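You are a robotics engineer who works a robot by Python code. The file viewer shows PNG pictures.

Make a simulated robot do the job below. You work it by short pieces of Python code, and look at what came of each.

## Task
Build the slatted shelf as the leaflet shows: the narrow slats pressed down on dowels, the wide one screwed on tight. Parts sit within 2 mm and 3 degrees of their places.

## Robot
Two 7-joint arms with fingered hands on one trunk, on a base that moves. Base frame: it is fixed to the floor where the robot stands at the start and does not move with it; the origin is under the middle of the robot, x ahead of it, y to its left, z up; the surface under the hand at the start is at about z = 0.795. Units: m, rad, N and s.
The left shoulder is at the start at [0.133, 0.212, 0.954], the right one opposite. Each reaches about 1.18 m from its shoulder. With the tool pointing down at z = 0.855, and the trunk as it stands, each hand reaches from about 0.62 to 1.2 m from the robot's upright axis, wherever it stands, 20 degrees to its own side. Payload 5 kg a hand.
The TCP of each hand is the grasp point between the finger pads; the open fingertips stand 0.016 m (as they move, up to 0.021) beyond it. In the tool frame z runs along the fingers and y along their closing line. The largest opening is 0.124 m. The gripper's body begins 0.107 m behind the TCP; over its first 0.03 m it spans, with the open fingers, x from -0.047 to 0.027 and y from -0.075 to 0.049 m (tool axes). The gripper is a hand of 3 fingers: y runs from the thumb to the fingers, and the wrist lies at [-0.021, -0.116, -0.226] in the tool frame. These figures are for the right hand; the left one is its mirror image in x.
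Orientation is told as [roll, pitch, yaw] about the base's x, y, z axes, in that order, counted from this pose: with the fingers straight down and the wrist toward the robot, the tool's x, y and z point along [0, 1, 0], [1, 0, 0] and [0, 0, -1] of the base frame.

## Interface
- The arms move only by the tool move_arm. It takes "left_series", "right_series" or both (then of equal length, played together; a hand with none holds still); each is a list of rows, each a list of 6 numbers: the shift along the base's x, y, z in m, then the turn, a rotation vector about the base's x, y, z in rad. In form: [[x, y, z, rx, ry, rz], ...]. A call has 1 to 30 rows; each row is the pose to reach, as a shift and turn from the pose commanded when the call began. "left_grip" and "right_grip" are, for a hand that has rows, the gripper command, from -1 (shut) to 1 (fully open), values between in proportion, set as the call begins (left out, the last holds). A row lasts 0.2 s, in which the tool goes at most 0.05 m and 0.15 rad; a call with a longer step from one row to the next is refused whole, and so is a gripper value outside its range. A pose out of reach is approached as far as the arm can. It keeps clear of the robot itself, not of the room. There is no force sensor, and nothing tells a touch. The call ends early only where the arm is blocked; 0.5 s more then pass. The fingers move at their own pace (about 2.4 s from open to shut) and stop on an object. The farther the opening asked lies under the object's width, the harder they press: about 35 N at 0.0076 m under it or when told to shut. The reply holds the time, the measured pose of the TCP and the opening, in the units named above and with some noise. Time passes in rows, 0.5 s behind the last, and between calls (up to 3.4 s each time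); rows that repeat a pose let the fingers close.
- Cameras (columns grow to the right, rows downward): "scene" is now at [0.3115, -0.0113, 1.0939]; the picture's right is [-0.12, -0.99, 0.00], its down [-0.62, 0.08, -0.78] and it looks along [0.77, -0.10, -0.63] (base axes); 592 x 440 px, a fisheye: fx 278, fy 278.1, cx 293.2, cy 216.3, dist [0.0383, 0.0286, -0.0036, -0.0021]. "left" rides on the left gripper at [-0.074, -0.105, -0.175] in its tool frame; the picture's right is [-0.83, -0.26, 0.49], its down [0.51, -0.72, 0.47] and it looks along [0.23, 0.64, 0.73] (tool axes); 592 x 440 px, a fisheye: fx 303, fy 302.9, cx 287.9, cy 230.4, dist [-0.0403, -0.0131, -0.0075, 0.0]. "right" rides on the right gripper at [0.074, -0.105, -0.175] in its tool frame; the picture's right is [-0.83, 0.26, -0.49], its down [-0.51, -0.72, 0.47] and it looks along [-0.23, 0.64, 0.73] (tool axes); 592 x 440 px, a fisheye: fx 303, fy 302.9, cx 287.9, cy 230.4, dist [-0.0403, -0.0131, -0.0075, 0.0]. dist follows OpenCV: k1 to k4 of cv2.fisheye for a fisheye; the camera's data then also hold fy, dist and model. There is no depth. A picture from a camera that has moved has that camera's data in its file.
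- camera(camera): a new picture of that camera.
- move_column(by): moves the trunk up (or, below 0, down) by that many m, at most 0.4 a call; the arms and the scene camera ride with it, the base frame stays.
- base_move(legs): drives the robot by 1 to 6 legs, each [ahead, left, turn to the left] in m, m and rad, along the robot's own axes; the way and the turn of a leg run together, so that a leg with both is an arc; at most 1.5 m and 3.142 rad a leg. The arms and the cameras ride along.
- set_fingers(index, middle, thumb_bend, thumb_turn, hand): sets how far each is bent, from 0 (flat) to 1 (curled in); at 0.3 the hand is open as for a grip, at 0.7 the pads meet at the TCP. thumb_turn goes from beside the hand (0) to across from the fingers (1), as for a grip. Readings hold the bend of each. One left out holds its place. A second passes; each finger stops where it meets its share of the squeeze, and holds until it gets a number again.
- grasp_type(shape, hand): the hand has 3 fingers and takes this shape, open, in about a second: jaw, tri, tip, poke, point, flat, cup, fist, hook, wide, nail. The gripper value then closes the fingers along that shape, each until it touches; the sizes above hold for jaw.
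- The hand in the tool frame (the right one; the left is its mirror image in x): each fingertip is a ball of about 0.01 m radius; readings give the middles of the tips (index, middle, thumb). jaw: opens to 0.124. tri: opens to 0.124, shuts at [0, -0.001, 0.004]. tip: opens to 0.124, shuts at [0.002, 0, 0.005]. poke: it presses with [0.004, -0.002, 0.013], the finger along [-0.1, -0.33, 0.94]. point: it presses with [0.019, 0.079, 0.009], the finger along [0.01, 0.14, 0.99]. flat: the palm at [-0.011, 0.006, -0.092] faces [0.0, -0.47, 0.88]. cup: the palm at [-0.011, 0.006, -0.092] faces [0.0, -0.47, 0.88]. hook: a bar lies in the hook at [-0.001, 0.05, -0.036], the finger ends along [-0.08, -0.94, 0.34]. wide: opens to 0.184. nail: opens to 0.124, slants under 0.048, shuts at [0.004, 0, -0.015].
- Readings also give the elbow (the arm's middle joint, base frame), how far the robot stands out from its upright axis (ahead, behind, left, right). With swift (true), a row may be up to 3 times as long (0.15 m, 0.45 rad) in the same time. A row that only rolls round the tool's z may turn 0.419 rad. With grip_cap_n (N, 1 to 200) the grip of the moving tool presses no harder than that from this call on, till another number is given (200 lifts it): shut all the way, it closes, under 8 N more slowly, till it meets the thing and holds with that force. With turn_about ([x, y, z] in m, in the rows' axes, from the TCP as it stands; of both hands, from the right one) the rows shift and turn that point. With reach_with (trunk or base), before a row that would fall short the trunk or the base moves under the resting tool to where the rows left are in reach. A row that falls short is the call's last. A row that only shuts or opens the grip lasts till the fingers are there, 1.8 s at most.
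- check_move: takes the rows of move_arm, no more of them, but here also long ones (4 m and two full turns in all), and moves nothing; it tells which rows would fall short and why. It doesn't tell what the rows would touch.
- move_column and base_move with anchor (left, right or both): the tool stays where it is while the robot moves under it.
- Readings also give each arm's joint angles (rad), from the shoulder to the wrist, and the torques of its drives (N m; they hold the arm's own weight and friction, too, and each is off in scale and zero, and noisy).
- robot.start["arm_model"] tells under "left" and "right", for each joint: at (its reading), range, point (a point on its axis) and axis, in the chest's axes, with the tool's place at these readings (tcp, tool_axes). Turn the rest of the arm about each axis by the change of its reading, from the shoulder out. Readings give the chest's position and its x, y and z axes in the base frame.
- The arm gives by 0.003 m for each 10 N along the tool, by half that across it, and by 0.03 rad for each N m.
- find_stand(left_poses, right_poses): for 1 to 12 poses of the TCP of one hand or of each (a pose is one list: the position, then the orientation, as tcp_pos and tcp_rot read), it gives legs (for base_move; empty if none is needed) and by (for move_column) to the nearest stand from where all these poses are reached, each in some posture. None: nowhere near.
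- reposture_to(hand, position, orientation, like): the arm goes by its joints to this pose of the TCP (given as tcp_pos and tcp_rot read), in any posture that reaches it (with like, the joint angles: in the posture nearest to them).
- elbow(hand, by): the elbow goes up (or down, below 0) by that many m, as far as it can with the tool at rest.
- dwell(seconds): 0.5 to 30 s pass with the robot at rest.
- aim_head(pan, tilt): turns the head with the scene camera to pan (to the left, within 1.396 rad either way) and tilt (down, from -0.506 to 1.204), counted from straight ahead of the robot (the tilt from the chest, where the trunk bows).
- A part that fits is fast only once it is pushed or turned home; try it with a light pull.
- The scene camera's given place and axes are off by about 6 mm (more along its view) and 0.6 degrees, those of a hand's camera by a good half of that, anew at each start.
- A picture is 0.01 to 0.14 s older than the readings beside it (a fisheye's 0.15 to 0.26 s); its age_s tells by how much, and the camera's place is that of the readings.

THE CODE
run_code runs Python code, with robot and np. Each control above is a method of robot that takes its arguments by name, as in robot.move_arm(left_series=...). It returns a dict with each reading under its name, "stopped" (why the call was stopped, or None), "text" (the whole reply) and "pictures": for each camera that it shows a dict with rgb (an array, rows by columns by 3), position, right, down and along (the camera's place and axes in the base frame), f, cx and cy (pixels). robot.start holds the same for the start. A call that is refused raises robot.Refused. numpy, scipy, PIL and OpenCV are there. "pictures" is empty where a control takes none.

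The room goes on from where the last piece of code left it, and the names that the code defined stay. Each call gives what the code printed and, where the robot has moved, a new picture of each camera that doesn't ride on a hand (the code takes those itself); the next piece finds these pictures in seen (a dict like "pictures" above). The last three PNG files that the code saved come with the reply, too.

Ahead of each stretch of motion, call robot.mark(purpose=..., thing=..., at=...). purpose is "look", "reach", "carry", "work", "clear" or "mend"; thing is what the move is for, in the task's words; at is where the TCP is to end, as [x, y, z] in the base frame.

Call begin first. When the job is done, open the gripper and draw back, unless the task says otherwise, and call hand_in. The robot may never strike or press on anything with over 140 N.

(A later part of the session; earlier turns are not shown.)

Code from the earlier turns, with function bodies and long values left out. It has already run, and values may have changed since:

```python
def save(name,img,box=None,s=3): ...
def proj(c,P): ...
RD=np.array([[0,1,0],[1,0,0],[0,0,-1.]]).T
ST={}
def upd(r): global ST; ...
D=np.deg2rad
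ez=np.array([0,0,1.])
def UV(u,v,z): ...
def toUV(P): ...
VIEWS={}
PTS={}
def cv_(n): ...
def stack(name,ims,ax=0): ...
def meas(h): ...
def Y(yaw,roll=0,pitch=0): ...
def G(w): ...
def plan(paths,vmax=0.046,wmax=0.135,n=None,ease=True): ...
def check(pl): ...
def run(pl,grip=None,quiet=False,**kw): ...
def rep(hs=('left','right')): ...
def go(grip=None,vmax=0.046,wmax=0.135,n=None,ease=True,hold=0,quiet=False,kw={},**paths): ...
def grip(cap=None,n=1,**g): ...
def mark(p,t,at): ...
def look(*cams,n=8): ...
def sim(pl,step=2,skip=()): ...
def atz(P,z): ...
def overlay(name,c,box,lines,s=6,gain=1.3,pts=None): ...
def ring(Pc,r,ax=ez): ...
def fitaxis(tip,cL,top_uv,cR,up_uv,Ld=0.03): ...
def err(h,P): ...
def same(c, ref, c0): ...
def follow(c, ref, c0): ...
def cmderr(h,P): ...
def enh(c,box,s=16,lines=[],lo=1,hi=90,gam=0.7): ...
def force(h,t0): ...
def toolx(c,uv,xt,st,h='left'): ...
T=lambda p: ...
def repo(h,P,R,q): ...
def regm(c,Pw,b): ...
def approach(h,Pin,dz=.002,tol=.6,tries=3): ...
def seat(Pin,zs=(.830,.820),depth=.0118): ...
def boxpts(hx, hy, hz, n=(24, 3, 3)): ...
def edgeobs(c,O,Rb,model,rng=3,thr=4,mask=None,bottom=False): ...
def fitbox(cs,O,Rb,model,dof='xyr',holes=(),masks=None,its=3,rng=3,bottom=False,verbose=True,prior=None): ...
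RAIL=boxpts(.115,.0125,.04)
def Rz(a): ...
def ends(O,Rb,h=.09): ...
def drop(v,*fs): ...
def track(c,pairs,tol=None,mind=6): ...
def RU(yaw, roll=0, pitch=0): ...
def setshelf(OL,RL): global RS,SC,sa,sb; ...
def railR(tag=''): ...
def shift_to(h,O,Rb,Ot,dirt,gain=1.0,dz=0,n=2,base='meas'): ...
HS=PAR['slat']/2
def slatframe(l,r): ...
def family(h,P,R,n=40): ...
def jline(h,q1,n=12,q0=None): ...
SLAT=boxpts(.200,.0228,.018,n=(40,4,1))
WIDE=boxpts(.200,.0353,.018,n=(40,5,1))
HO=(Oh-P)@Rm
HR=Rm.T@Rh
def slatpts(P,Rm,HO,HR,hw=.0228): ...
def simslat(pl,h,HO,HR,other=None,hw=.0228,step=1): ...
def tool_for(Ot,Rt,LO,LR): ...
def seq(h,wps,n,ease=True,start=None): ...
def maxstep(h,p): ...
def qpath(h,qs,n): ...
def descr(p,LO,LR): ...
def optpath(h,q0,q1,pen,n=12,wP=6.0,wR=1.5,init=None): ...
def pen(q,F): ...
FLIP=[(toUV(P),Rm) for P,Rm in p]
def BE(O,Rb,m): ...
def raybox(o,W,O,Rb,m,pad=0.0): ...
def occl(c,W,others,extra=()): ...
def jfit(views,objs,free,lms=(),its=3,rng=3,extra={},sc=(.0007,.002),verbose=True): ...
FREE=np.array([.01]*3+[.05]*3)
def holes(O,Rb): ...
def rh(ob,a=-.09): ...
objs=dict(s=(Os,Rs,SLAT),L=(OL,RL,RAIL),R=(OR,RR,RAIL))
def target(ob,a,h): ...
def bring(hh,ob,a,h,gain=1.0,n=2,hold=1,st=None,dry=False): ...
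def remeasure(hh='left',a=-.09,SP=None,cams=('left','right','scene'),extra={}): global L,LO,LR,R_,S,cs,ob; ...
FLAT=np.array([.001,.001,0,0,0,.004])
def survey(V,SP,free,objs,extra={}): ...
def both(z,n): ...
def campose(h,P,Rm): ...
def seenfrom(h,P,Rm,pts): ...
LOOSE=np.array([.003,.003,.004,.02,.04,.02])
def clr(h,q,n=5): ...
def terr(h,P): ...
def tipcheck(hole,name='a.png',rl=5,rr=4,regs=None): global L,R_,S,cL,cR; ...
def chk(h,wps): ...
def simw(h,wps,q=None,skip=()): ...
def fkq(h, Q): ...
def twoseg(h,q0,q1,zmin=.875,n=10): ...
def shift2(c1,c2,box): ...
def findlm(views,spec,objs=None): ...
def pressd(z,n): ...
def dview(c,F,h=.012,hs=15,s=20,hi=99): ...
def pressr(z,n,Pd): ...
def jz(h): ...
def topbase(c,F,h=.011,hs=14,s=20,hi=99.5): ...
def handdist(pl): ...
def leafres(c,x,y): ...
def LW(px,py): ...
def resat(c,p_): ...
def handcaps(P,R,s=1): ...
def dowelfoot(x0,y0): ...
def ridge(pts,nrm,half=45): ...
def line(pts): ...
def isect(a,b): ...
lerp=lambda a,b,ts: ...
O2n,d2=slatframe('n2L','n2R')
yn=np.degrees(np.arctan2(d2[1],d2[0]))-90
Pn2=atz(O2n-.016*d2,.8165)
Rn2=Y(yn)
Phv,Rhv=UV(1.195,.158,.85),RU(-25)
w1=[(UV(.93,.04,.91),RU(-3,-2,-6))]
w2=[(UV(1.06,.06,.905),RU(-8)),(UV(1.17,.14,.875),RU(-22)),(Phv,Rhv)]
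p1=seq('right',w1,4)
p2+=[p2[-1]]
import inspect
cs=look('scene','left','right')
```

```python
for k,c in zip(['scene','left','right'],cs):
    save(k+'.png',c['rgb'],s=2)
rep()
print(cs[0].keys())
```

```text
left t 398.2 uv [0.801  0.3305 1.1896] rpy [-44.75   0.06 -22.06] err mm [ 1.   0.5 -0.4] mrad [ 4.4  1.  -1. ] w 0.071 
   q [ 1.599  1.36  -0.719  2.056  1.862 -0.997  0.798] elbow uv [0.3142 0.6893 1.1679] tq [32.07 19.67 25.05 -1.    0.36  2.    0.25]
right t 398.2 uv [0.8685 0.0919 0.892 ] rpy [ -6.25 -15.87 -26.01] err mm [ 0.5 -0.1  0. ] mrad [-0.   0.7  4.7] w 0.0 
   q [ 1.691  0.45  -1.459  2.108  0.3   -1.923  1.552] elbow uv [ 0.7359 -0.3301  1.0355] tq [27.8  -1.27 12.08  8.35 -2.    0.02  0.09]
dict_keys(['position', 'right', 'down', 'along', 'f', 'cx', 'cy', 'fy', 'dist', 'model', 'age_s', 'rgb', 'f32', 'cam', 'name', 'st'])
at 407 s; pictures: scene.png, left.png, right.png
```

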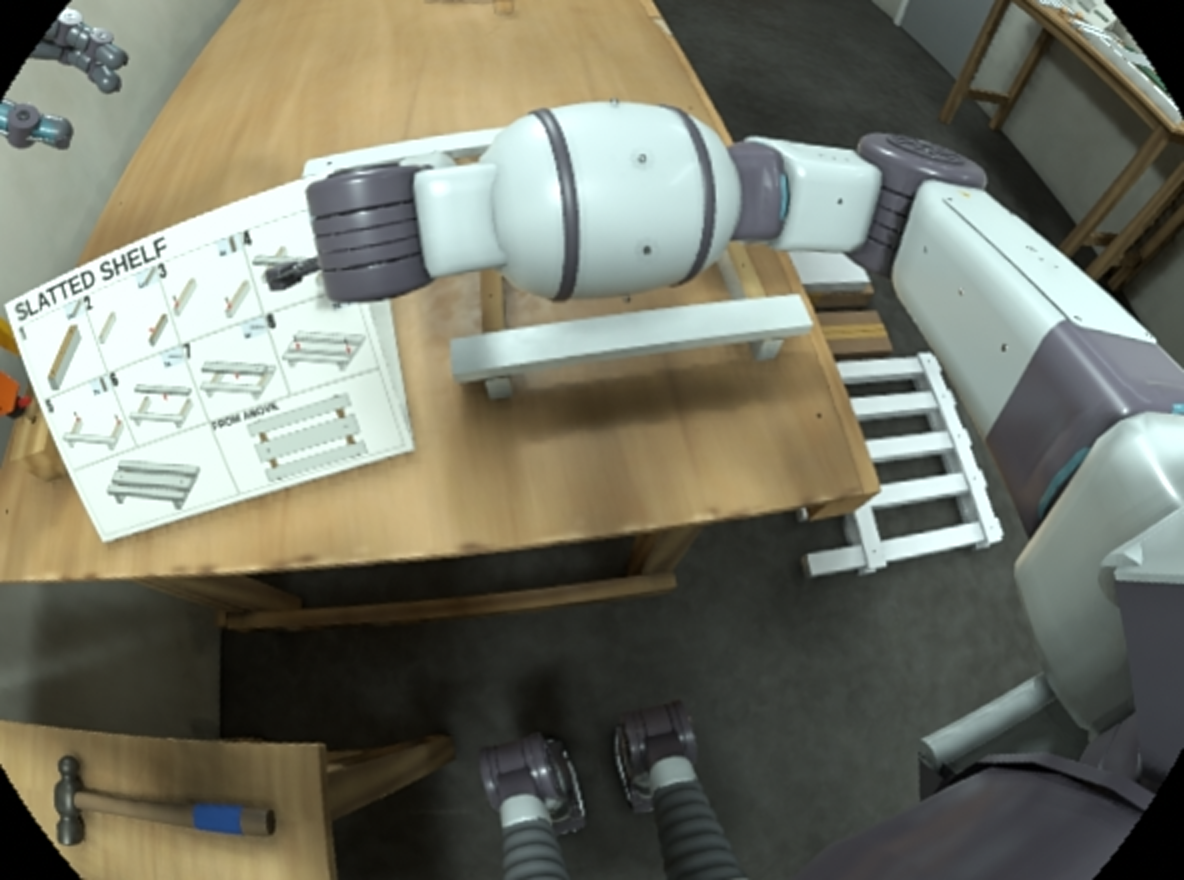

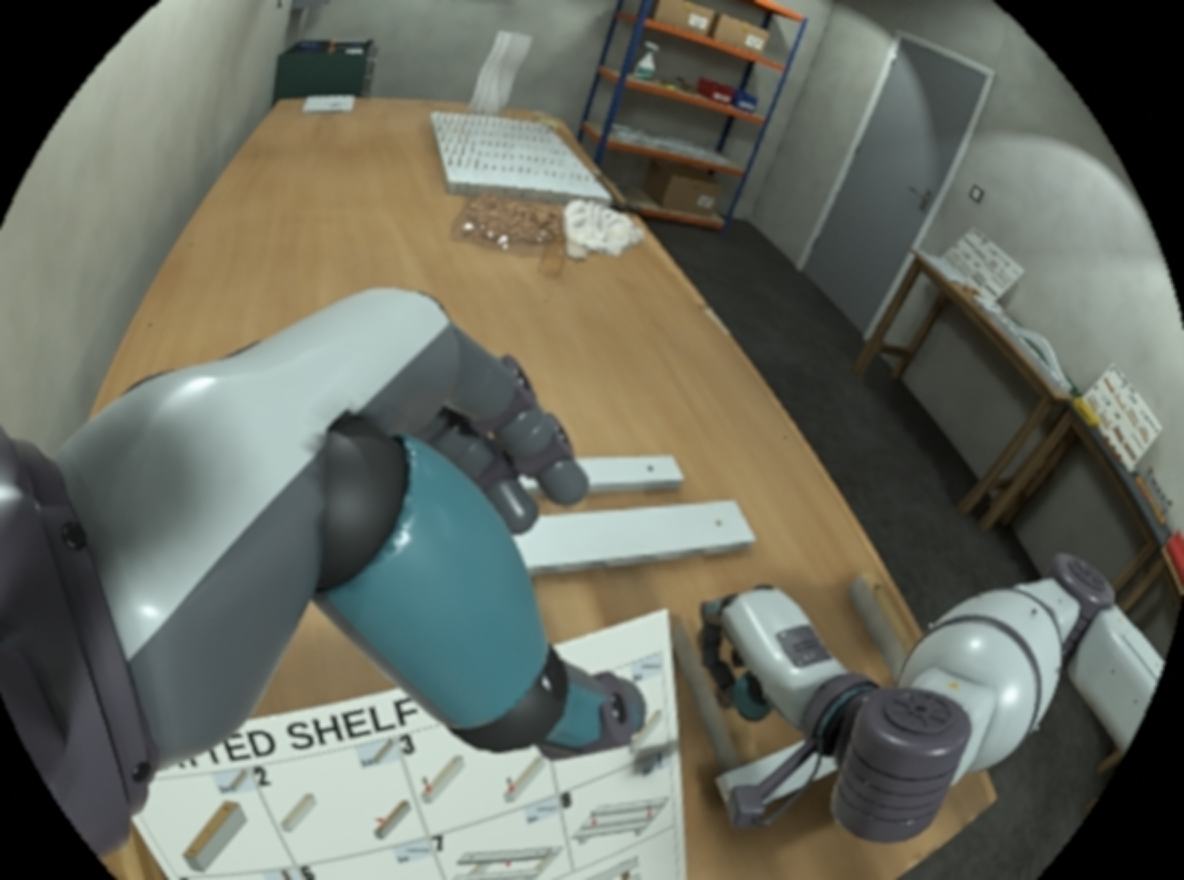

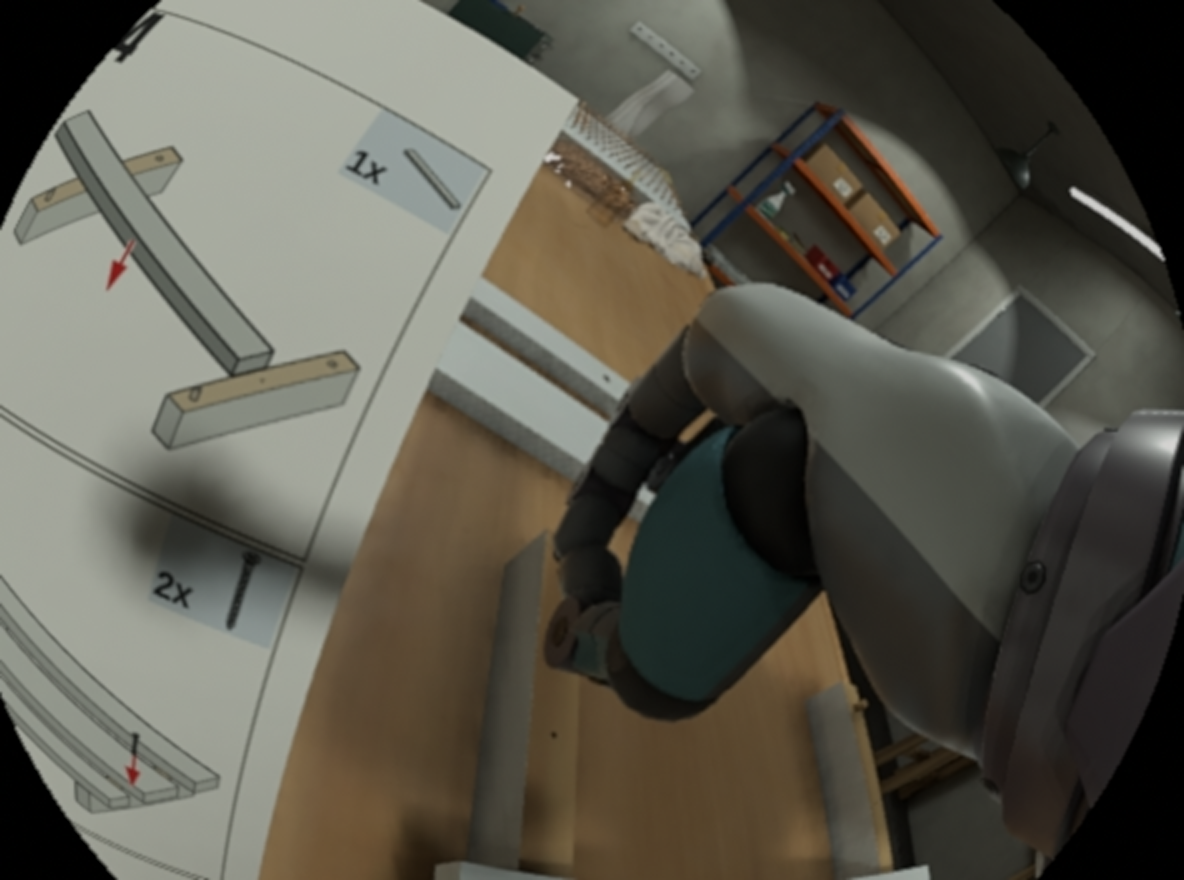

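```python
mark('reach','second narrow slat',Pn2)
run(dict(right=p1))
upd(robot.grasp_type(shape='jaw',hand='right'))
run(dict(right=p2),dict(right=G(.056)))
cs=look('right','left','scene')
save('a.png',cs[0]['rgb'],s=2)
save('b.png',cs[1]['rgb'],s=2)
```

```text
right t 408.0 uv [0.9313 0.0412 0.9085] rpy [ -2.01  -5.79 -24.92] err mm [ 1.3  1.2 -1.5] mrad [ 0.3  3.6 -2.3] w 0.0 
   q [ 1.714  0.599 -1.318  2.021  0.552 -1.691  1.412] elbow uv [ 0.7235 -0.3999  1.0618] tq [28.05  0.68 13.93  6.29 -1.73  0.56  0.06]
right t 411.8 uv [1.1962 0.1593 0.8497] rpy [ -0.06   0.06 -47.1 ] err mm [ 1.2  1.3 -0.3] mrad [-0.5  1.3 -1.7] w 0.0556 
   q [ 1.829  0.    -1.283  0.752  0.559 -1.393  1.33 ] elbow uv [ 0.7633 -0.115   1.0877] tq [40.46 -5.17  8.15  8.57 -1.44  0.75  0.11]
['R110', 'L110', 'S110']
at 412 s; pictures: scene, a.png, b.png
```

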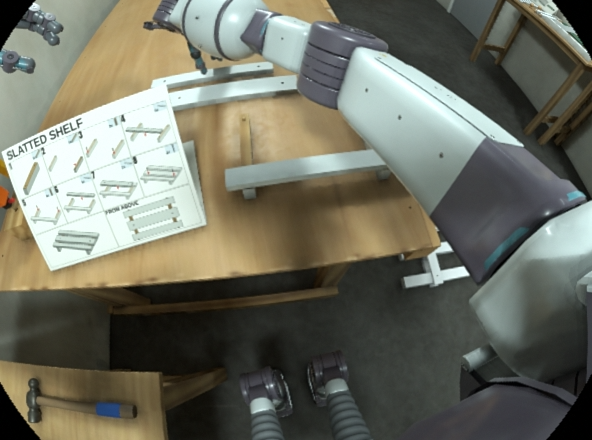

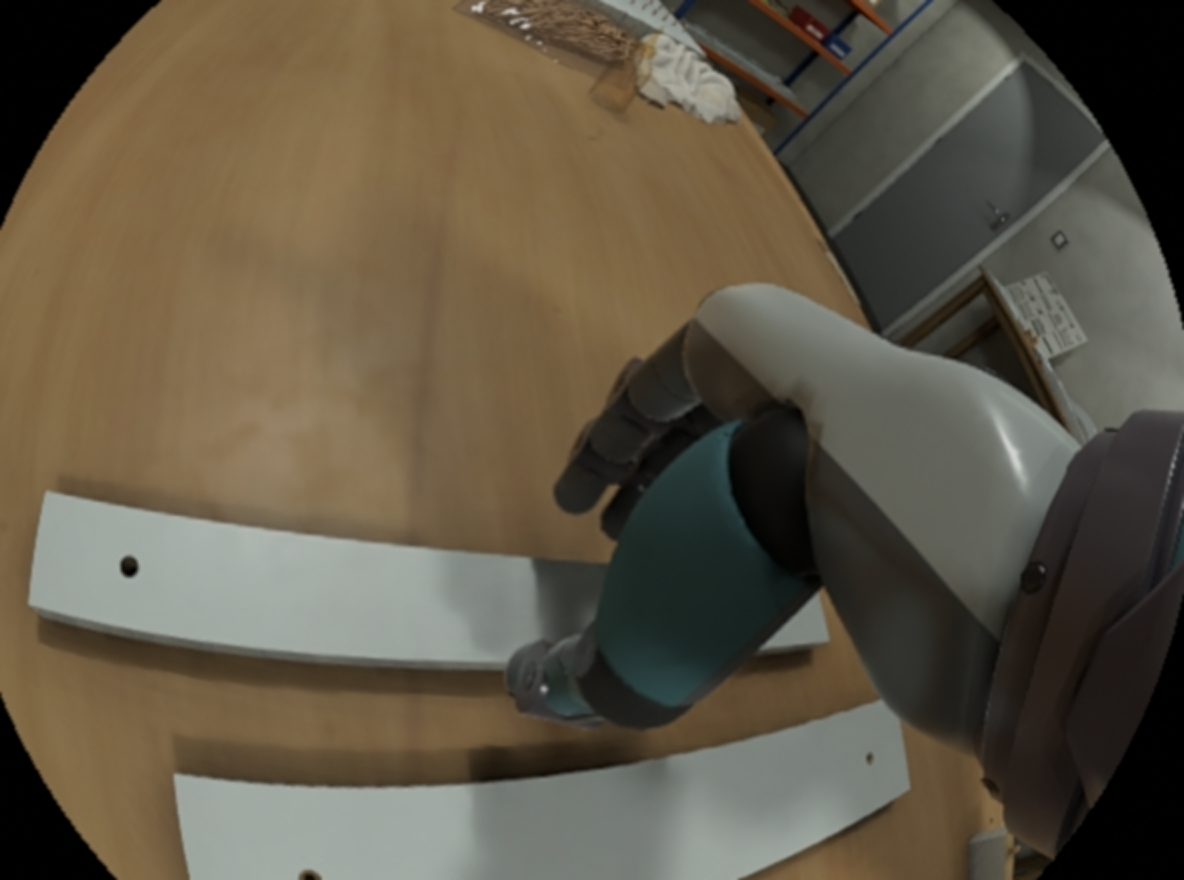

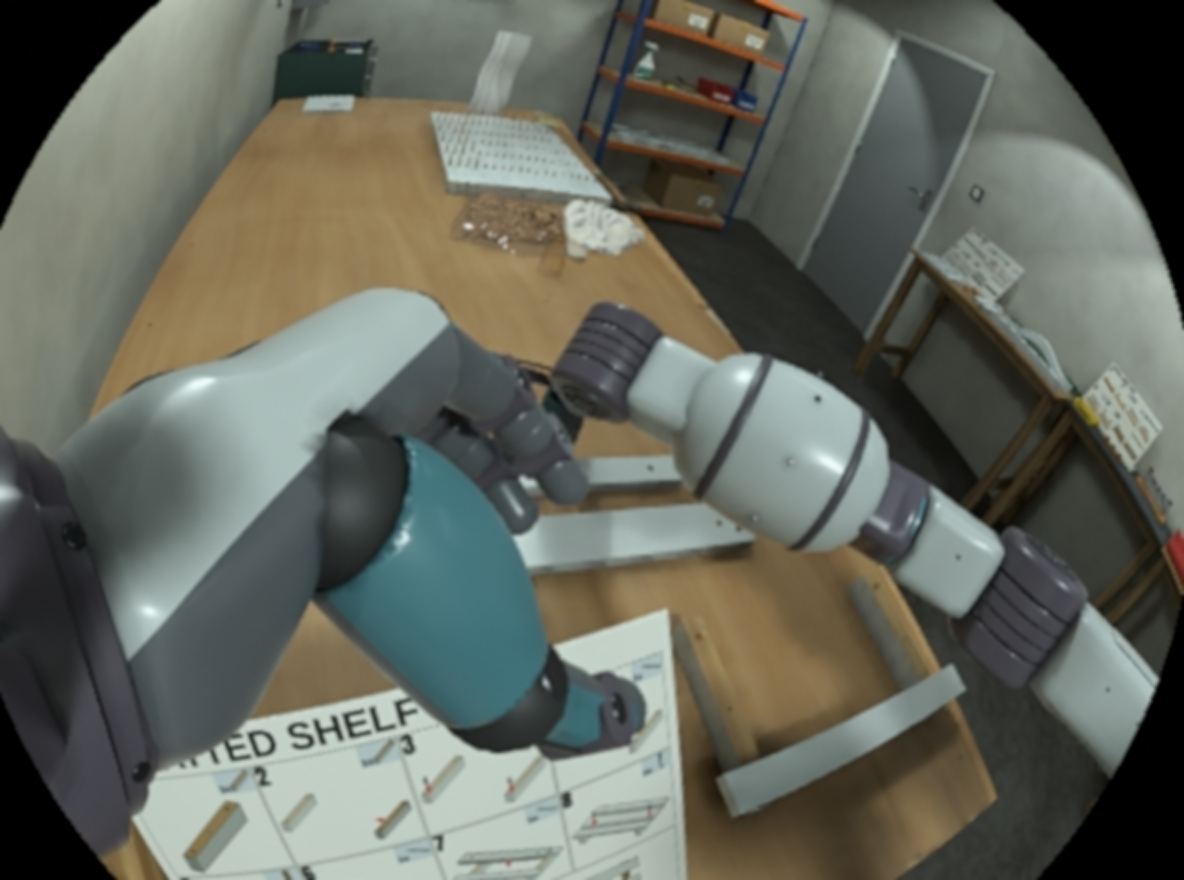

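```python
cR=cv_('R110')
def getf(c): return c['f32'] if 'f32' in c else c['rgb'].astype(np.float32)
from PIL import Image
import cv2
def zoomhole(c,cx,cy,hw=10,s=40,gam=0.55,name='a.png'):
    im=getf(c)[int(cy)-hw:int(cy)+hw+1,int(cx)-hw:int(cx)+hw+1]
    im=np.clip(im/ max(im.max(),1),0,1)**gam*255
    im=cv2.resize(im.astype(np.float32),None,fx=s,fy=s,interpolation=cv2.INTER_CUBIC)
    Image.fromarray(np.clip(im,0,255).astype(np.uint8)).save(name)
zoomhole(cR,64,283)
print(np.round(getf(cR)[276:291,58:72].mean(2)).astype(int))
print(O2n, globals().get('R2n'), SLAT, WIDE, RAIL)
print(objs.keys(), {k:type(v) for k,v in objs.items()}, objs['s'])
print(FREE,FLAT,LOOSE)
```

```text
0., -1.,  0.],
       [ 0., -1.,  0.],
       [ 0., -1.,  0.],
       [ 0., -1.,  0.],
       [ 0., -1.,  0.],
       [ 0., -1.,  0.],
       [ 0., -1.,  0.],
       [ 0., -1.,  0.],
       [ 0., -1.,  0.],
       [-1.,  0.,  0.],
       [-1.,  0.,  0.],
       [-1.,  0.,  0.],
       [-1.,  0.,  0.],
       [ 0., -1.,  0.],
       [ 0., -1.,  0.],
       [ 0., -1.,  0.],
       [ 0., -1.,  0.],
       [ 0., -1.,  0.],
       [ 0., -1.,  0.],
       [ 0., -1.,  0.],
       [ 0., -1.,  0.],
       [ 0., -1.,  0.],
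       [ 0., -1.,  0.],
       [ 0., -1.,  0.],
       [ 0., -1.,  0.],
       [ 0., -1.,  0.],
       [ 0., -1.,  0.],
       [ 0., -1.,  0.],
       [ 0., -1.,  0.],
       [ 0., -1.,  0.],
       [ 0., -1.,  0.],
       [ 0., -1.,  0.],
       [ 0., -1.,  0.],
       [ 0., -1.,  0.],
       [ 0., -1.,  0.],
       [ 0., -1.,  0.],
       [ 0., -1.,  0.],
       [ 0., -1.,  0.],
       [ 0., -1.,  0.],
       [ 0., -1.,  0.],
       [ 0., -1.,  0.],
       [ 0., -1.,  0.],
       [ 0., -1.,  0.],
       [ 0., -1.,  0.],
       [ 0., -1.,  0.],
       [ 0., -1.,  0.],
       [ 0., -1.,  0.],
       [ 0., -1.,  0.],
       [ 0., -1.,  0.],
       [ 0., -1.,  0.],
       [ 0., -1.,  0.],
       [ 0., -1.,  0.],
       [ 0., -1.,  0.],
       [-1.,  0.,  0.],
       [-1.,  0.,  0.],
       [-1.,  0.,  0.],
       [-1.,  0.,  0.],
       [-1.,  0.,  0.],
       [-1.,  0.,  0.],
       [ 0.,  1.,  0.],
       [ 0.,  1.,  0.],
       [ 0.,  1.,  0.],
       [ 0.,  1.,  0.],
       [ 0.,  1.,  0.],
       [ 0.,  1.,  0.],
       [ 0.,  1.,  0.],
       [ 0.,  1.,  0.],
       [ 0.,  1.,  0.],
       [ 0.,  1.,  0.],
       [ 0.,  1.,  0.],
       [ 0.,  1.,  0.],
       [ 0.,  1.,  0.],
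       [ 0.,  1.,  0.],
       [ 0.,  1.,  0.],
       [ 0.,  1.,  0.],
       [ 0.,  1.,  0.],
       [ 0.,  1.,  0.],
       [ 0.,  1.,  0.],
       [ 0.,  1.,  0.],
       [ 0.,  1.,  0.],
       [ 0.,  1.,  0.],
       [ 0.,  1.,  0.],
       [ 0.,  1.,  0.],
       [ 0.,  1.,  0.],
       [ 0.,  1.,  0.],
       [ 0.,  1.,  0.],
       [ 0.,  1.,  0.],
       [ 0.,  1.,  0.],
       [ 0.,  1.,  0.],
       [ 0.,  1.,  0.],
       [ 0.,  1.,  0.],
       [ 0.,  1.,  0.],
       [ 0.,  1.,  0.],
       [ 0.,  1.,  0.],
       [ 0.,  1.,  0.],
       [ 0.,  1.,  0.],
       [ 0.,  1.,  0.],
       [ 0.,  1.,  0.],
       [ 0.,  1.,  0.],
       [ 1.,  0.,  0.],
       [ 1.,  0.,  0.],
       [ 1.,  0.,  0.],
       [ 1.,  0.,  0.],
       [ 0.,  1.,  0.],
       [ 0.,  1.,  0.],
       [ 0.,  1.,  0.],
       [ 0.,  1.,  0.],
       [ 0.,  1.,  0.],
       [ 0.,  1.,  0.],
       [ 0.,  1.,  0.],
       [ 0.,  1.,  0.],
       [ 0.,  1.,  0.],
       [ 0.,  1.,  0.],
       [ 0.,  1.,  0.],
       [ 0.,  1.,  0.],
       [ 0.,  1.,  0.],
       [ 0.,  1.,  0.],
       [ 0.,  1.,  0.],
       [ 0.,  1.,  0.],
       [ 0.,  1.,  0.],
       [ 0.,  1.,  0.],
       [ 0.,  1.,  0.],
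       [ 0.,  1.,  0.],
       [ 0.,  1.,  0.],
       [ 0.,  1.,  0.],
       [ 0.,  1.,  0.],
       [ 0.,  1.,  0.],
       [ 0.,  1.,  0.],
       [ 0.,  1.,  0.],
       [ 0.,  1.,  0.],
       [ 0.,  1.,  0.],
       [ 0.,  1.,  0.],
       [ 0.,  1.,  0.],
       [ 0.,  1.,  0.],
       [ 0.,  1.,  0.],
       [ 0.,  1.,  0.],
       [ 0.,  1.,  0.],
       [ 0.,  1.,  0.],
       [ 0.,  1.,  0.],
       [ 0.,  1.,  0.],
       [ 0.,  1.,  0.],
       [ 0.,  1.,  0.],
       [ 0.,  1.,  0.],
       [ 1.,  0.,  0.],
       [ 1.,  0.,  0.],
       [ 1.,  0.,  0.],
       [ 1.,  0.,  0.],
       [ 1.,  0.,  0.],
       [ 1.,  0.,  0.]]), array([[ 0.,  0.,  1.],
       [ 0.,  0.,  1.],
       [ 0.,  0.,  1.],
       [ 0.,  0.,  1.],
       [ 0.,  0.,  1.],
       [ 0.,  0.,  1.],
       [ 0.,  0.,  1.],
       [ 0.,  0.,  1.],
       [ 0.,  0.,  1.],
       [ 0.,  0.,  1.],
       [ 0.,  0.,  1.],
       [ 0.,  0.,  1.],
       [ 0.,  0.,  1.],
       [ 0.,  0.,  1.],
       [ 0.,  0.,  1.],
       [ 0.,  0.,  1.],
       [ 0.,  0.,  1.],
       [ 0.,  0.,  1.],
       [ 0.,  0.,  1.],
       [ 0.,  0.,  1.],
       [ 0.,  0.,  1.],
       [ 0.,  0.,  1.],
       [ 0.,  0.,  1.],
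       [ 0.,  0.,  1.],
       [ 0.,  0.,  1.],
       [ 0.,  0.,  1.],
       [ 0.,  0.,  1.],
       [ 0.,  0.,  1.],
       [ 0.,  0.,  1.],
       [ 0.,  0.,  1.],
       [ 0.,  0.,  1.],
       [ 0.,  0.,  1.],
       [ 0.,  0.,  1.],
       [ 0.,  0.,  1.],
       [ 0.,  0.,  1.],
       [ 0.,  0.,  1.],
       [ 0.,  0.,  1.],
       [ 0.,  0.,  1.],
       [ 0.,  0.,  1.],
       [ 0.,  0.,  1.],
       [ 0.,  0.,  1.],
       [ 0.,  0.,  1.],
       [ 0.,  0.,  1.],
       [ 0.,  0.,  1.],
       [ 0.,  0., -1.],
       [ 0.,  0., -1.],
       [ 0.,  0., -1.],
       [ 0.,  0., -1.],
       [ 0.,  0., -1.],
       [ 0.,  0., -1.],
       [ 0.,  0., -1.],
       [ 0.,  0., -1.],
       [ 0.,  0., -1.],
       [ 0.,  0., -1.],
       [ 0.,  0., -1.],
       [ 0.,  0., -1.],
       [ 0.,  0., -1.],
       [ 0.,  0., -1.],
       [ 0.,  0., -1.],
       [ 0.,  0., -1.],
       [ 0.,  0., -1.],
       [ 0.,  0., -1.],
       [ 0.,  0., -1.],
       [ 0.,  0., -1.],
       [ 0.,  0., -1.],
       [ 0.,  0., -1.],
       [ 0.,  0., -1.],
       [ 0.,  0., -1.],
       [ 0.,  0., -1.],
       [ 0.,  0., -1.],
       [ 0.,  0., -1.],
       [ 0.,  0., -1.],
       [ 0.,  0., -1.],
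       [ 0.,  0., -1.],
       [ 0.,  0., -1.],
       [ 0.,  0., -1.],
       [ 0.,  0., -1.],
       [ 0.,  0., -1.],
       [ 0.,  0., -1.],
       [ 0.,  0., -1.],
       [ 0.,  0., -1.],
       [ 0.,  0., -1.],
       [ 0.,  0., -1.],
       [ 0.,  0., -1.],
       [ 0.,  0., -1.],
       [ 0.,  0., -1.],
       [ 0.,  0., -1.],
       [ 0.,  0., -1.],
       [ 0., -1.,  0.],
       [ 0.,  1.,  0.],
       [ 0.,  0.,  1.],
       [ 0.,  0.,  1.],
       [ 0.,  0.,  1.],
       [ 0.,  0.,  1.],
       [ 0.,  0.,  1.],
       [ 0.,  0.,  1.],
       [ 0.,  0.,  1.],
       [ 0.,  0.,  1.],
       [ 0.,  0.,  1.],
       [ 0.,  0.,  1.],
       [ 0.,  0.,  1.],
       [ 0.,  0.,  1.],
       [ 0.,  0.,  1.],
       [ 0.,  0.,  1.],
       [ 0.,  0.,  1.],
       [ 0.,  0.,  1.],
       [ 0.,  0.,  1.],
       [ 0.,  0.,  1.],
       [ 0.,  0.,  1.],
       [ 0.,  0.,  1.],
       [ 0.,  0.,  1.],
       [ 0.,  0.,  1.],
       [ 0.,  0.,  1.],
       [ 0.,  0.,  1.],
       [ 0.,  0.,  1.],
       [ 0.,  0.,  1.],
       [ 0.,  0.,  1.],
       [ 0.,  0.,  1.],
       [ 0.,  0.,  1.],
       [ 0.,  0.,  1.],
       [ 0.,  0.,  1.],
       [ 0.,  0.,  1.],
       [ 0.,  0.,  1.],
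       [ 0.,  0.,  1.],
       [ 0.,  0.,  1.],
       [ 0.,  0.,  1.],
       [ 0.,  0.,  1.],
       [ 0.,  0.,  1.],
       [ 0.,  0.,  1.],
       [ 0.,  0.,  1.],
       [ 0.,  0.,  1.],
       [ 0.,  0.,  1.],
       [ 0.,  0.,  1.],
       [ 0.,  0.,  1.],
       [ 0.,  0., -1.],
       [ 0.,  0., -1.],
       [ 0.,  0., -1.],
       [ 0.,  0., -1.],
       [ 0.,  0., -1.],
       [ 0.,  0., -1.],
       [ 0.,  0., -1.],
       [ 0.,  0., -1.],
       [ 0.,  0., -1.],
       [ 0.,  0., -1.],
       [ 0.,  0., -1.],
       [ 0.,  0., -1.],
       [ 0.,  0., -1.],
       [ 0.,  0., -1.],
       [ 0.,  0., -1.],
       [ 0.,  0., -1.],
       [ 0.,  0., -1.],
       [ 0.,  0., -1.],
       [ 0.,  0., -1.],
       [ 0.,  0., -1.],
       [ 0.,  0., -1.],
       [ 0.,  0., -1.],
       [ 0.,  0., -1.],
       [ 0.,  0., -1.],
       [ 0.,  0., -1.],
       [ 0.,  0., -1.],
       [ 0.,  0., -1.],
       [ 0.,  0., -1.],
       [ 0.,  0., -1.],
       [ 0.,  0., -1.],
       [ 0.,  0., -1.],
       [ 0.,  0., -1.],
       [ 0.,  0., -1.],
       [ 0.,  0., -1.],
       [ 0.,  0., -1.],
       [ 0.,  0., -1.],
       [ 0.,  0., -1.],
       [ 0.,  0., -1.],
       [ 0.,  0., -1.],
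       [ 0.,  0., -1.],
       [ 0.,  0., -1.],
       [ 0.,  0., -1.],
       [ 0.,  0., -1.],
       [ 0.,  0., -1.],
       [ 0., -1.,  0.],
       [ 0.,  1.,  0.]])])
[0.01 0.01 0.01 0.05 0.05 0.05] [0.001 0.001 0.    0.    0.    0.004] [0.003 0.003 0.004 0.02  0.04  0.02 ]
at 412 s; pictures: a.png
```

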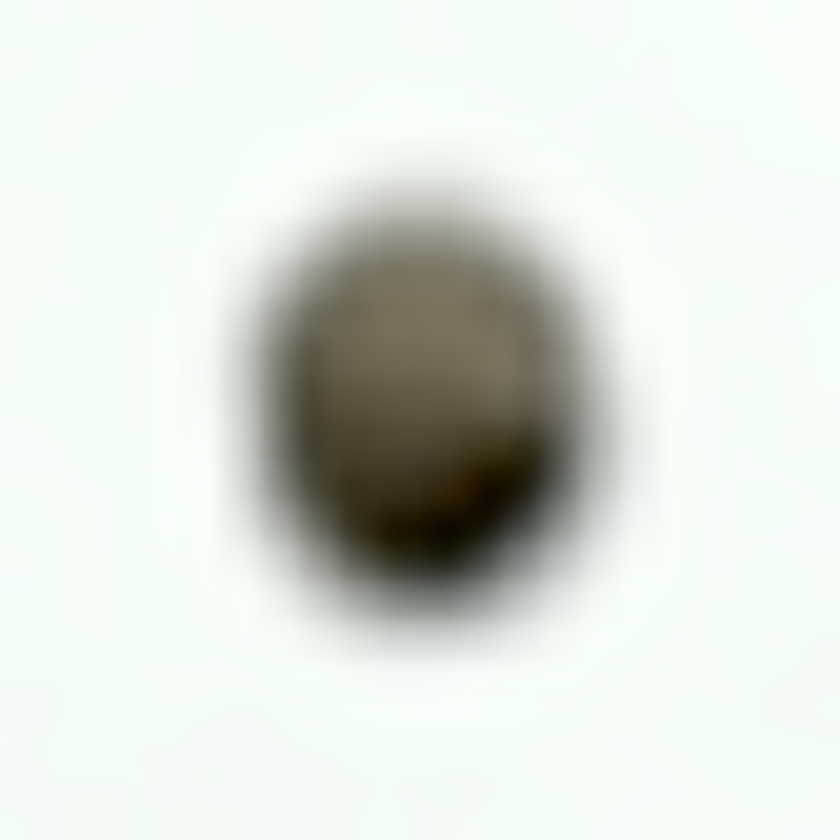

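```python
np.set_printoptions(threshold=300,linewidth=200)
print(np.round(getf(cR)[276:291,58:72].mean(2)).astype(int))
print(toUV(O2n), 'R2n' in globals(), len(objs['s']), np.round(objs['s'][0],4), np.round(objs['s'][1],3))
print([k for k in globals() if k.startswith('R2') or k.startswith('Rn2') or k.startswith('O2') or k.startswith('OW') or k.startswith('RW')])
import dis,io
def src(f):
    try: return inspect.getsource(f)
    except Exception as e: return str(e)
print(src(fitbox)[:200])
```

```text
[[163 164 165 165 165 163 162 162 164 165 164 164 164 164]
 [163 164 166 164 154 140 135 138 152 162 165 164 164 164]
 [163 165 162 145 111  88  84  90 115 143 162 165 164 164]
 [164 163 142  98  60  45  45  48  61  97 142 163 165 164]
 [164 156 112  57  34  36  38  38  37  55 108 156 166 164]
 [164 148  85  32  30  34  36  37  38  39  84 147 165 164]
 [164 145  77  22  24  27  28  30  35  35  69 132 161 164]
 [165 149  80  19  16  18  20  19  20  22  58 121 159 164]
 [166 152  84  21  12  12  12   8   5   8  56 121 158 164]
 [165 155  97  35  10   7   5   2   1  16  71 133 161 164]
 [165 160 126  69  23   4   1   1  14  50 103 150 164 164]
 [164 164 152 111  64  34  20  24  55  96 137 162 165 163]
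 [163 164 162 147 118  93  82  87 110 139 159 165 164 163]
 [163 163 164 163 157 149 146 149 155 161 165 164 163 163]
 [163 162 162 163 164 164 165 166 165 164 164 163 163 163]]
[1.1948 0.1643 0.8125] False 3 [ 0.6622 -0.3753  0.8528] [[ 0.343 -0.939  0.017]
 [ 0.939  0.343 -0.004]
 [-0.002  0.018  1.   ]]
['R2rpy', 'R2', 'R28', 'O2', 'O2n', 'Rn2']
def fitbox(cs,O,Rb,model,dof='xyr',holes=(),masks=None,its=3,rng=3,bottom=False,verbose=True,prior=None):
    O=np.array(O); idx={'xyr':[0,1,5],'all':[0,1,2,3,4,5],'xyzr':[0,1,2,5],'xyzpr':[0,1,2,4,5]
at 412 s; pictures: none, as the robot has not moved
```

```python
cR=cv_('R110'); cS=cv_('S110'); cL=cv_('L110')
def flatR(yaw):  # x along slat toward the left, z up
    a=D(yaw); dx=np.array([-np.sin(a),np.cos(a),0]); return np.stack([dx,np.cross(ez,dx),ez],1)
print(np.round(Rn2,3))
Rq=flatR(-21.3)
Oq,Rq=fitbox([cR],O2n,Rq,SLAT,holes=[(cR,[HS,0,0],np.array([64.3,283.0]))])
print(toUV(Oq),np.degrees(np.arctan2(-Rq[0,0],Rq[1,0])))
Ph=Oq+HS*Rq[:,0]; print(proj(cR,Ph), np.degrees(np.arccos((cR['position']-Ph)[2]/np.linalg.norm(cR['position']-Ph))), np.linalg.norm(cR['position']-Ph))
ims=[]
for d in (.008,.010,.012,.015):
    ims.append(enh(cR,(56,274,73,292),s=22,lines=[ring(Ph,.0043),ring(Ph-d*ez,.0043)],lo=0,hi=22,gam=0.8))
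stack('a.png',[np.hstack(ims[:2]),np.hstack(ims[2:])])
```

```text
[[ 0.364  0.932  0.   ]
 [ 0.932 -0.364  0.   ]
 [ 0.     0.    -1.   ]]
[(55, np.float64(0.32)), (2, np.float64(0.94))] sd [0.12 0.08 0.83]
[1.1953 0.165  0.8125] -21.297894119668538
[ 64.8432 282.917 ] 20.682898878677122 0.22764318096375713
at 412 s; pictures: a.png
```

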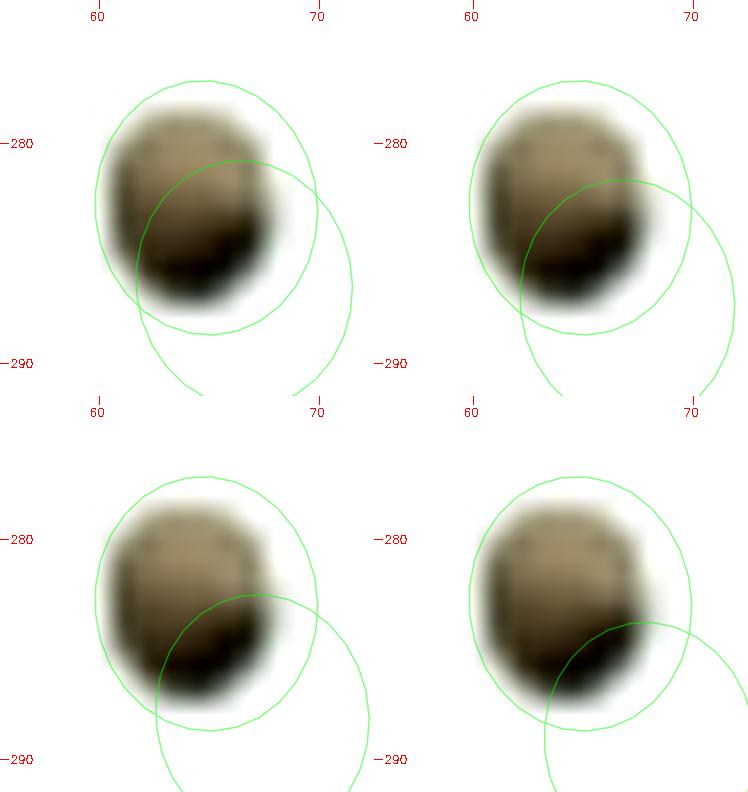

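```python
O2n=Oq.copy(); R2n=Rq.copy()
Pn2=atz(O2n-0.016*R2n[:,0],0.8165); print(toUV(Pn2))
print(np.round(Rn2-Rz(D(-21.3))@RD,3))
# where were HO/HR for n1, for the same hand-over geometry
print(np.round(HO,4),np.round(HR,3))
pl=plan(dict(right=[(Pn2+[0,0,.016],Rz(D(-22.5))@RD),(Pn2,Rn2)]),vmax=.02,wmax=.11)
print(len(pl['right'])); check(pl); sim(pl)
for P,Rm in pl['right']:
    tp=np.array(ST['right_fingertips']); W=P+tp@Rm.T
    print(np.round((W-O2n)@R2n*1e3,1).tolist())
```

```text
[1.1955 0.149  0.8165]
[[ 0. -0.  0.]
 [-0. -0.  0.]
 [ 0.  0.  0.]]
[0.0156 0.0009 0.0048] [[ 1.     0.004  0.011]
 [ 0.004 -1.    -0.004]
 [ 0.011  0.004 -1.   ]]
7
every row is in reach
right fingertips at the last pose, as now bent (base frame): [[1.202, -0.316, 0.812], [1.193, -0.337, 0.812], [1.128, -0.296, 0.813]]
right ['108 fore/le', '126 fore/le', '134 fore/le', '133 fore/le'] 
  q [ 1.7718  0.1404 -1.287   0.9096  0.6646 -1.1432  0.9539] elbow [ 0.7632 -0.1829  1.0622]
[[-15.7, -37.1, 32.4], [-37.1, -27.9, 31.9], [6.5, 36.4, 33.1]]
[[-15.2, -37.6, 30.8], [-37.3, -30.3, 30.3], [0.7, 37.4, 31.5]]
[[-13.9, -37.9, 27.4], [-36.6, -32.6, 26.9], [-5.2, 38.3, 28.1]]
[[-11.9, -37.8, 22.4], [-35.0, -34.7, 21.9], [-10.3, 38.9, 23.1]]
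[[-9.0, -37.3, 16.0], [-32.2, -36.4, 15.5], [-14.6, 39.2, 16.7]]
[[-8.1, -37.2, 5.1], [-31.4, -36.8, 4.6], [-15.5, 39.2, 5.8]]
[[-7.8, -37.1, -0.8], [-31.1, -36.9, -1.3], [-15.8, 39.2, -0.1]]
at 412 s; pictures: scene
```

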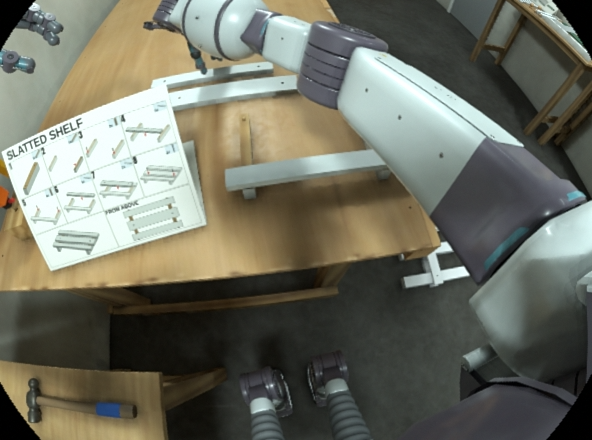

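```python
mark('reach','second narrow slat',Pn2)
run(pl)
grip(cap=4,right=-1)
print(ST['right_fingertips'])
go(right=[(atz(Pn2,.815),Rn2)],n=1,kw=dict(grip_cap_n=200),grip=dict(right=-1))
print(ST['right_fingertips'])
c=look('right')
save('a.png',c['rgb'],s=2)
```

```text
right t 413.7 uv [1.1951 0.1493 0.8153] rpy [  0.11  -0.23 -21.31] err mm [-0.4  0.3 -1.2] mrad [ 2.  -4.   0.2] w 0.0556 
   q [ 1.765  0.138 -1.283  0.904  0.658 -1.138  0.953] elbow uv [ 0.7611 -0.1856  1.0639] tq [39.52 -3.62 10.2   8.83 -1.11  1.41  0.26]
right t 415.2 uv [1.1948 0.1496 0.8157] rpy [  0.23  -0.11 -21.43] err mm [-0.7  0.6 -0.8] mrad [ 4.  -2.  -1.8] w 0.0404 
   q [ 1.766  0.138 -1.283  0.906  0.658 -1.138  0.955] elbow uv [ 0.7611 -0.1856  1.0639] tq [40.57 -4.02  9.91  7.13 -1.01  1.45  0.11]
[[0.0079, 0.0286, 0.005], [-0.0164, 0.0297, 0.0051], [0.0003, -0.0338, 0.0038]]
right t 415.9 uv [1.195  0.1498 0.8152] rpy [  0.11  -0.11 -21.43] err mm [-0.5  0.8  0.2] mrad [ 2.  -2.  -1.8] w 0.0379 
   q [ 1.765  0.136 -1.283  0.901  0.658 -1.138  0.953] elbow uv [ 0.7626 -0.1797  1.062 ] tq [39.8  -4.3   9.02  8.16 -0.55  1.4   0.28]
[[0.0091, 0.0282, 0.0049], [-0.015, 0.0284, 0.0052], [0.0, -0.0316, 0.003]]
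['R111']
at 416 s; pictures: scene, a.png
```

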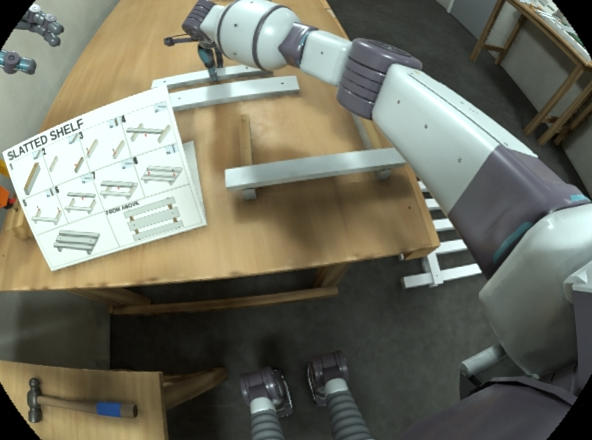

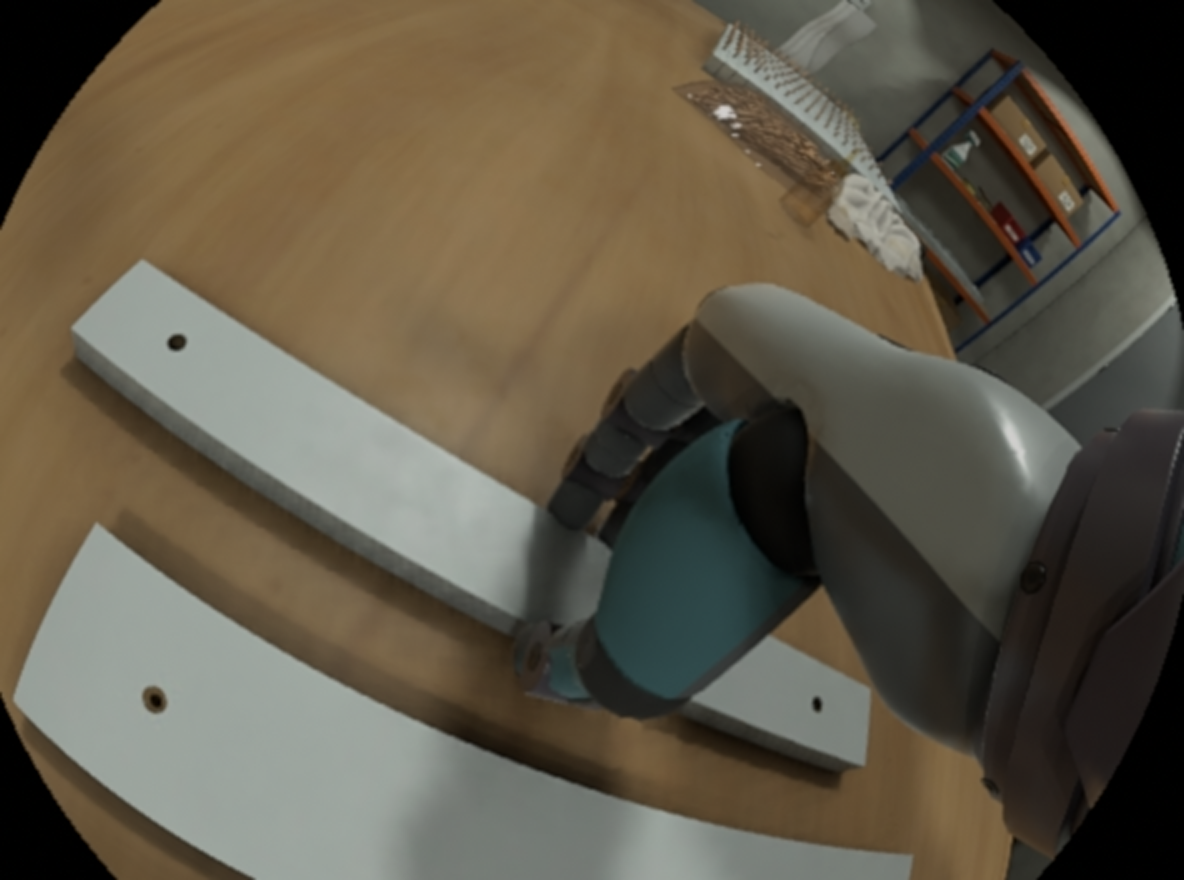

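```python
ks=[k for k in ST if 'right' in k]; print(ks)
for n,v in VIEWS.items():
    if n[0]=='R':
        st=v['st']; w=[st[k] for k in st if 'right' in k and 'open' in k][0]
        if .03<w<.05: print(n,w,np.round(toUV(np.array(st['right_tcp_pos'])),4),st['right_fingertips'])
```

```text
['right_tcp_pos', 'right_tcp_rot', 'right_width', 'right_shape', 'right_bend', 'right_fingertips', 'right_joint angles', 'right_joint torques', 'right_elbow', "right joints allow a turn about the tool's z of"]
Traceback (most recent call last):
  File "code202", line 4, in <module>
    st=v['st']; w=[st[k] for k in st if 'right' in k and 'open' in k][0]
       ~^^^^^^
KeyError: 'st'
at 416 s; pictures: none, as the robot has not moved
```

```python
for n,v in VIEWS.items():
    if n[0]=='R' and 'st' in v:
        st=v['st']; w=st['right_width']
        if .03<w<.05: print(n,w,np.round(toUV(np.array(st['right_tcp_pos'])),4),st['right_fingertips'])
```

```text
R47 0.0476 [ 0.8524 -0.2489  0.8702] [[0.0078, 0.0337, 0.0049], [-0.0161, 0.0348, 0.0055], [0.0003, -0.035, 0.0041]]
R50 0.0485 [ 0.8486 -0.2477  0.822 ] [[0.0081, 0.0337, 0.0052], [-0.0164, 0.0353, 0.005], [-0.0003, -0.0372, 0.0046]]
R53 0.0343 [1.0015 0.0912 0.8307] [[0.0095, 0.0261, 0.0051], [-0.0153, 0.027, 0.005], [-0.0001, -0.0323, 0.0041]]
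R57 0.036 [1.0009 0.0288 0.84  ] [[0.0088, 0.0269, 0.0053], [-0.0145, 0.0285, 0.005], [-0.0011, -0.0319, 0.0033]]
R58 0.0359 [ 0.819  -0.0593  1.0496] [[0.0088, 0.0269, 0.0053], [-0.0148, 0.0272, 0.0051], [-0.0004, -0.0317, 0.003]]
R59 0.0355 [ 0.8191 -0.0593  1.0498] [[0.0088, 0.0269, 0.0053], [-0.015, 0.0272, 0.0054], [0.0016, -0.0308, 0.0029]]
R111 0.0379 [1.195  0.1498 0.8152] [[0.0091, 0.0282, 0.0049], [-0.015, 0.0284, 0.0052], [0.0, -0.0316, 0.003]]
at 416 s; pictures: none, as the robot has not moved
```

```python
PH=UV(.82,-.06,1.05)
mark('carry','second narrow slat',PH)
go(right=[(atz(Pn2,.842),Rn2)],vmax=.012,hold=1)
c=look('right'); c=cv_(c)
P,Rm=meas('right')
O,Rb=fitbox([c],P+Rm@HO,Rm@HR,SLAT,dof='all',rng=5,its=4)
HO2=(O-P)@Rm; HR2=Rm.T@Rb; print(np.round(HO2,4),np.round(HR2,3))
def boxl(O,Rb,hw=.0228,hl=.2,t=.018):
    s=np.linspace(-1,1,21)[:,None]; L=[]
    for z in (0,-t):
        for y in(-hw,hw): L.append(O+(s*[hl,0,0]+[0,y,z])@Rb.T)
        for x in(-hl,hl): L.append(O+(s*[0,hw,0]+[x,0,z])@Rb.T)
    return L
overlay('a.png',c,(0,100,460,420),boxl(O,Rb)+[ring(O+HS*Rb[:,0],.004),ring(O-HS*Rb[:,0],.004)],s=3);
```

```text
right t 417.1 uv [1.1946 0.1508 0.8425] rpy [  0.11  -0.23 -21.31] err mm [-0.9  1.8  0.5] mrad [ 2.  -4.   0.2] w 0.0357 
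   q [ 1.785  0.145 -1.265  0.932  0.665 -1.175  0.946] elbow uv [ 0.7658 -0.1839  1.0731] tq [41.84 -3.69 10.6   9.57 -1.24  1.35  0.35]
['R112']
[(73, np.float64(0.07))] sd [0.49 0.11 0.19 3.31 2.24 1.27]
[0.0156 0.0008 0.0057] [[ 1.    -0.001  0.019]
 [-0.001 -1.     0.003]
 [ 0.019 -0.003 -1.   ]]
at 417 s; pictures: scene, a.png
```

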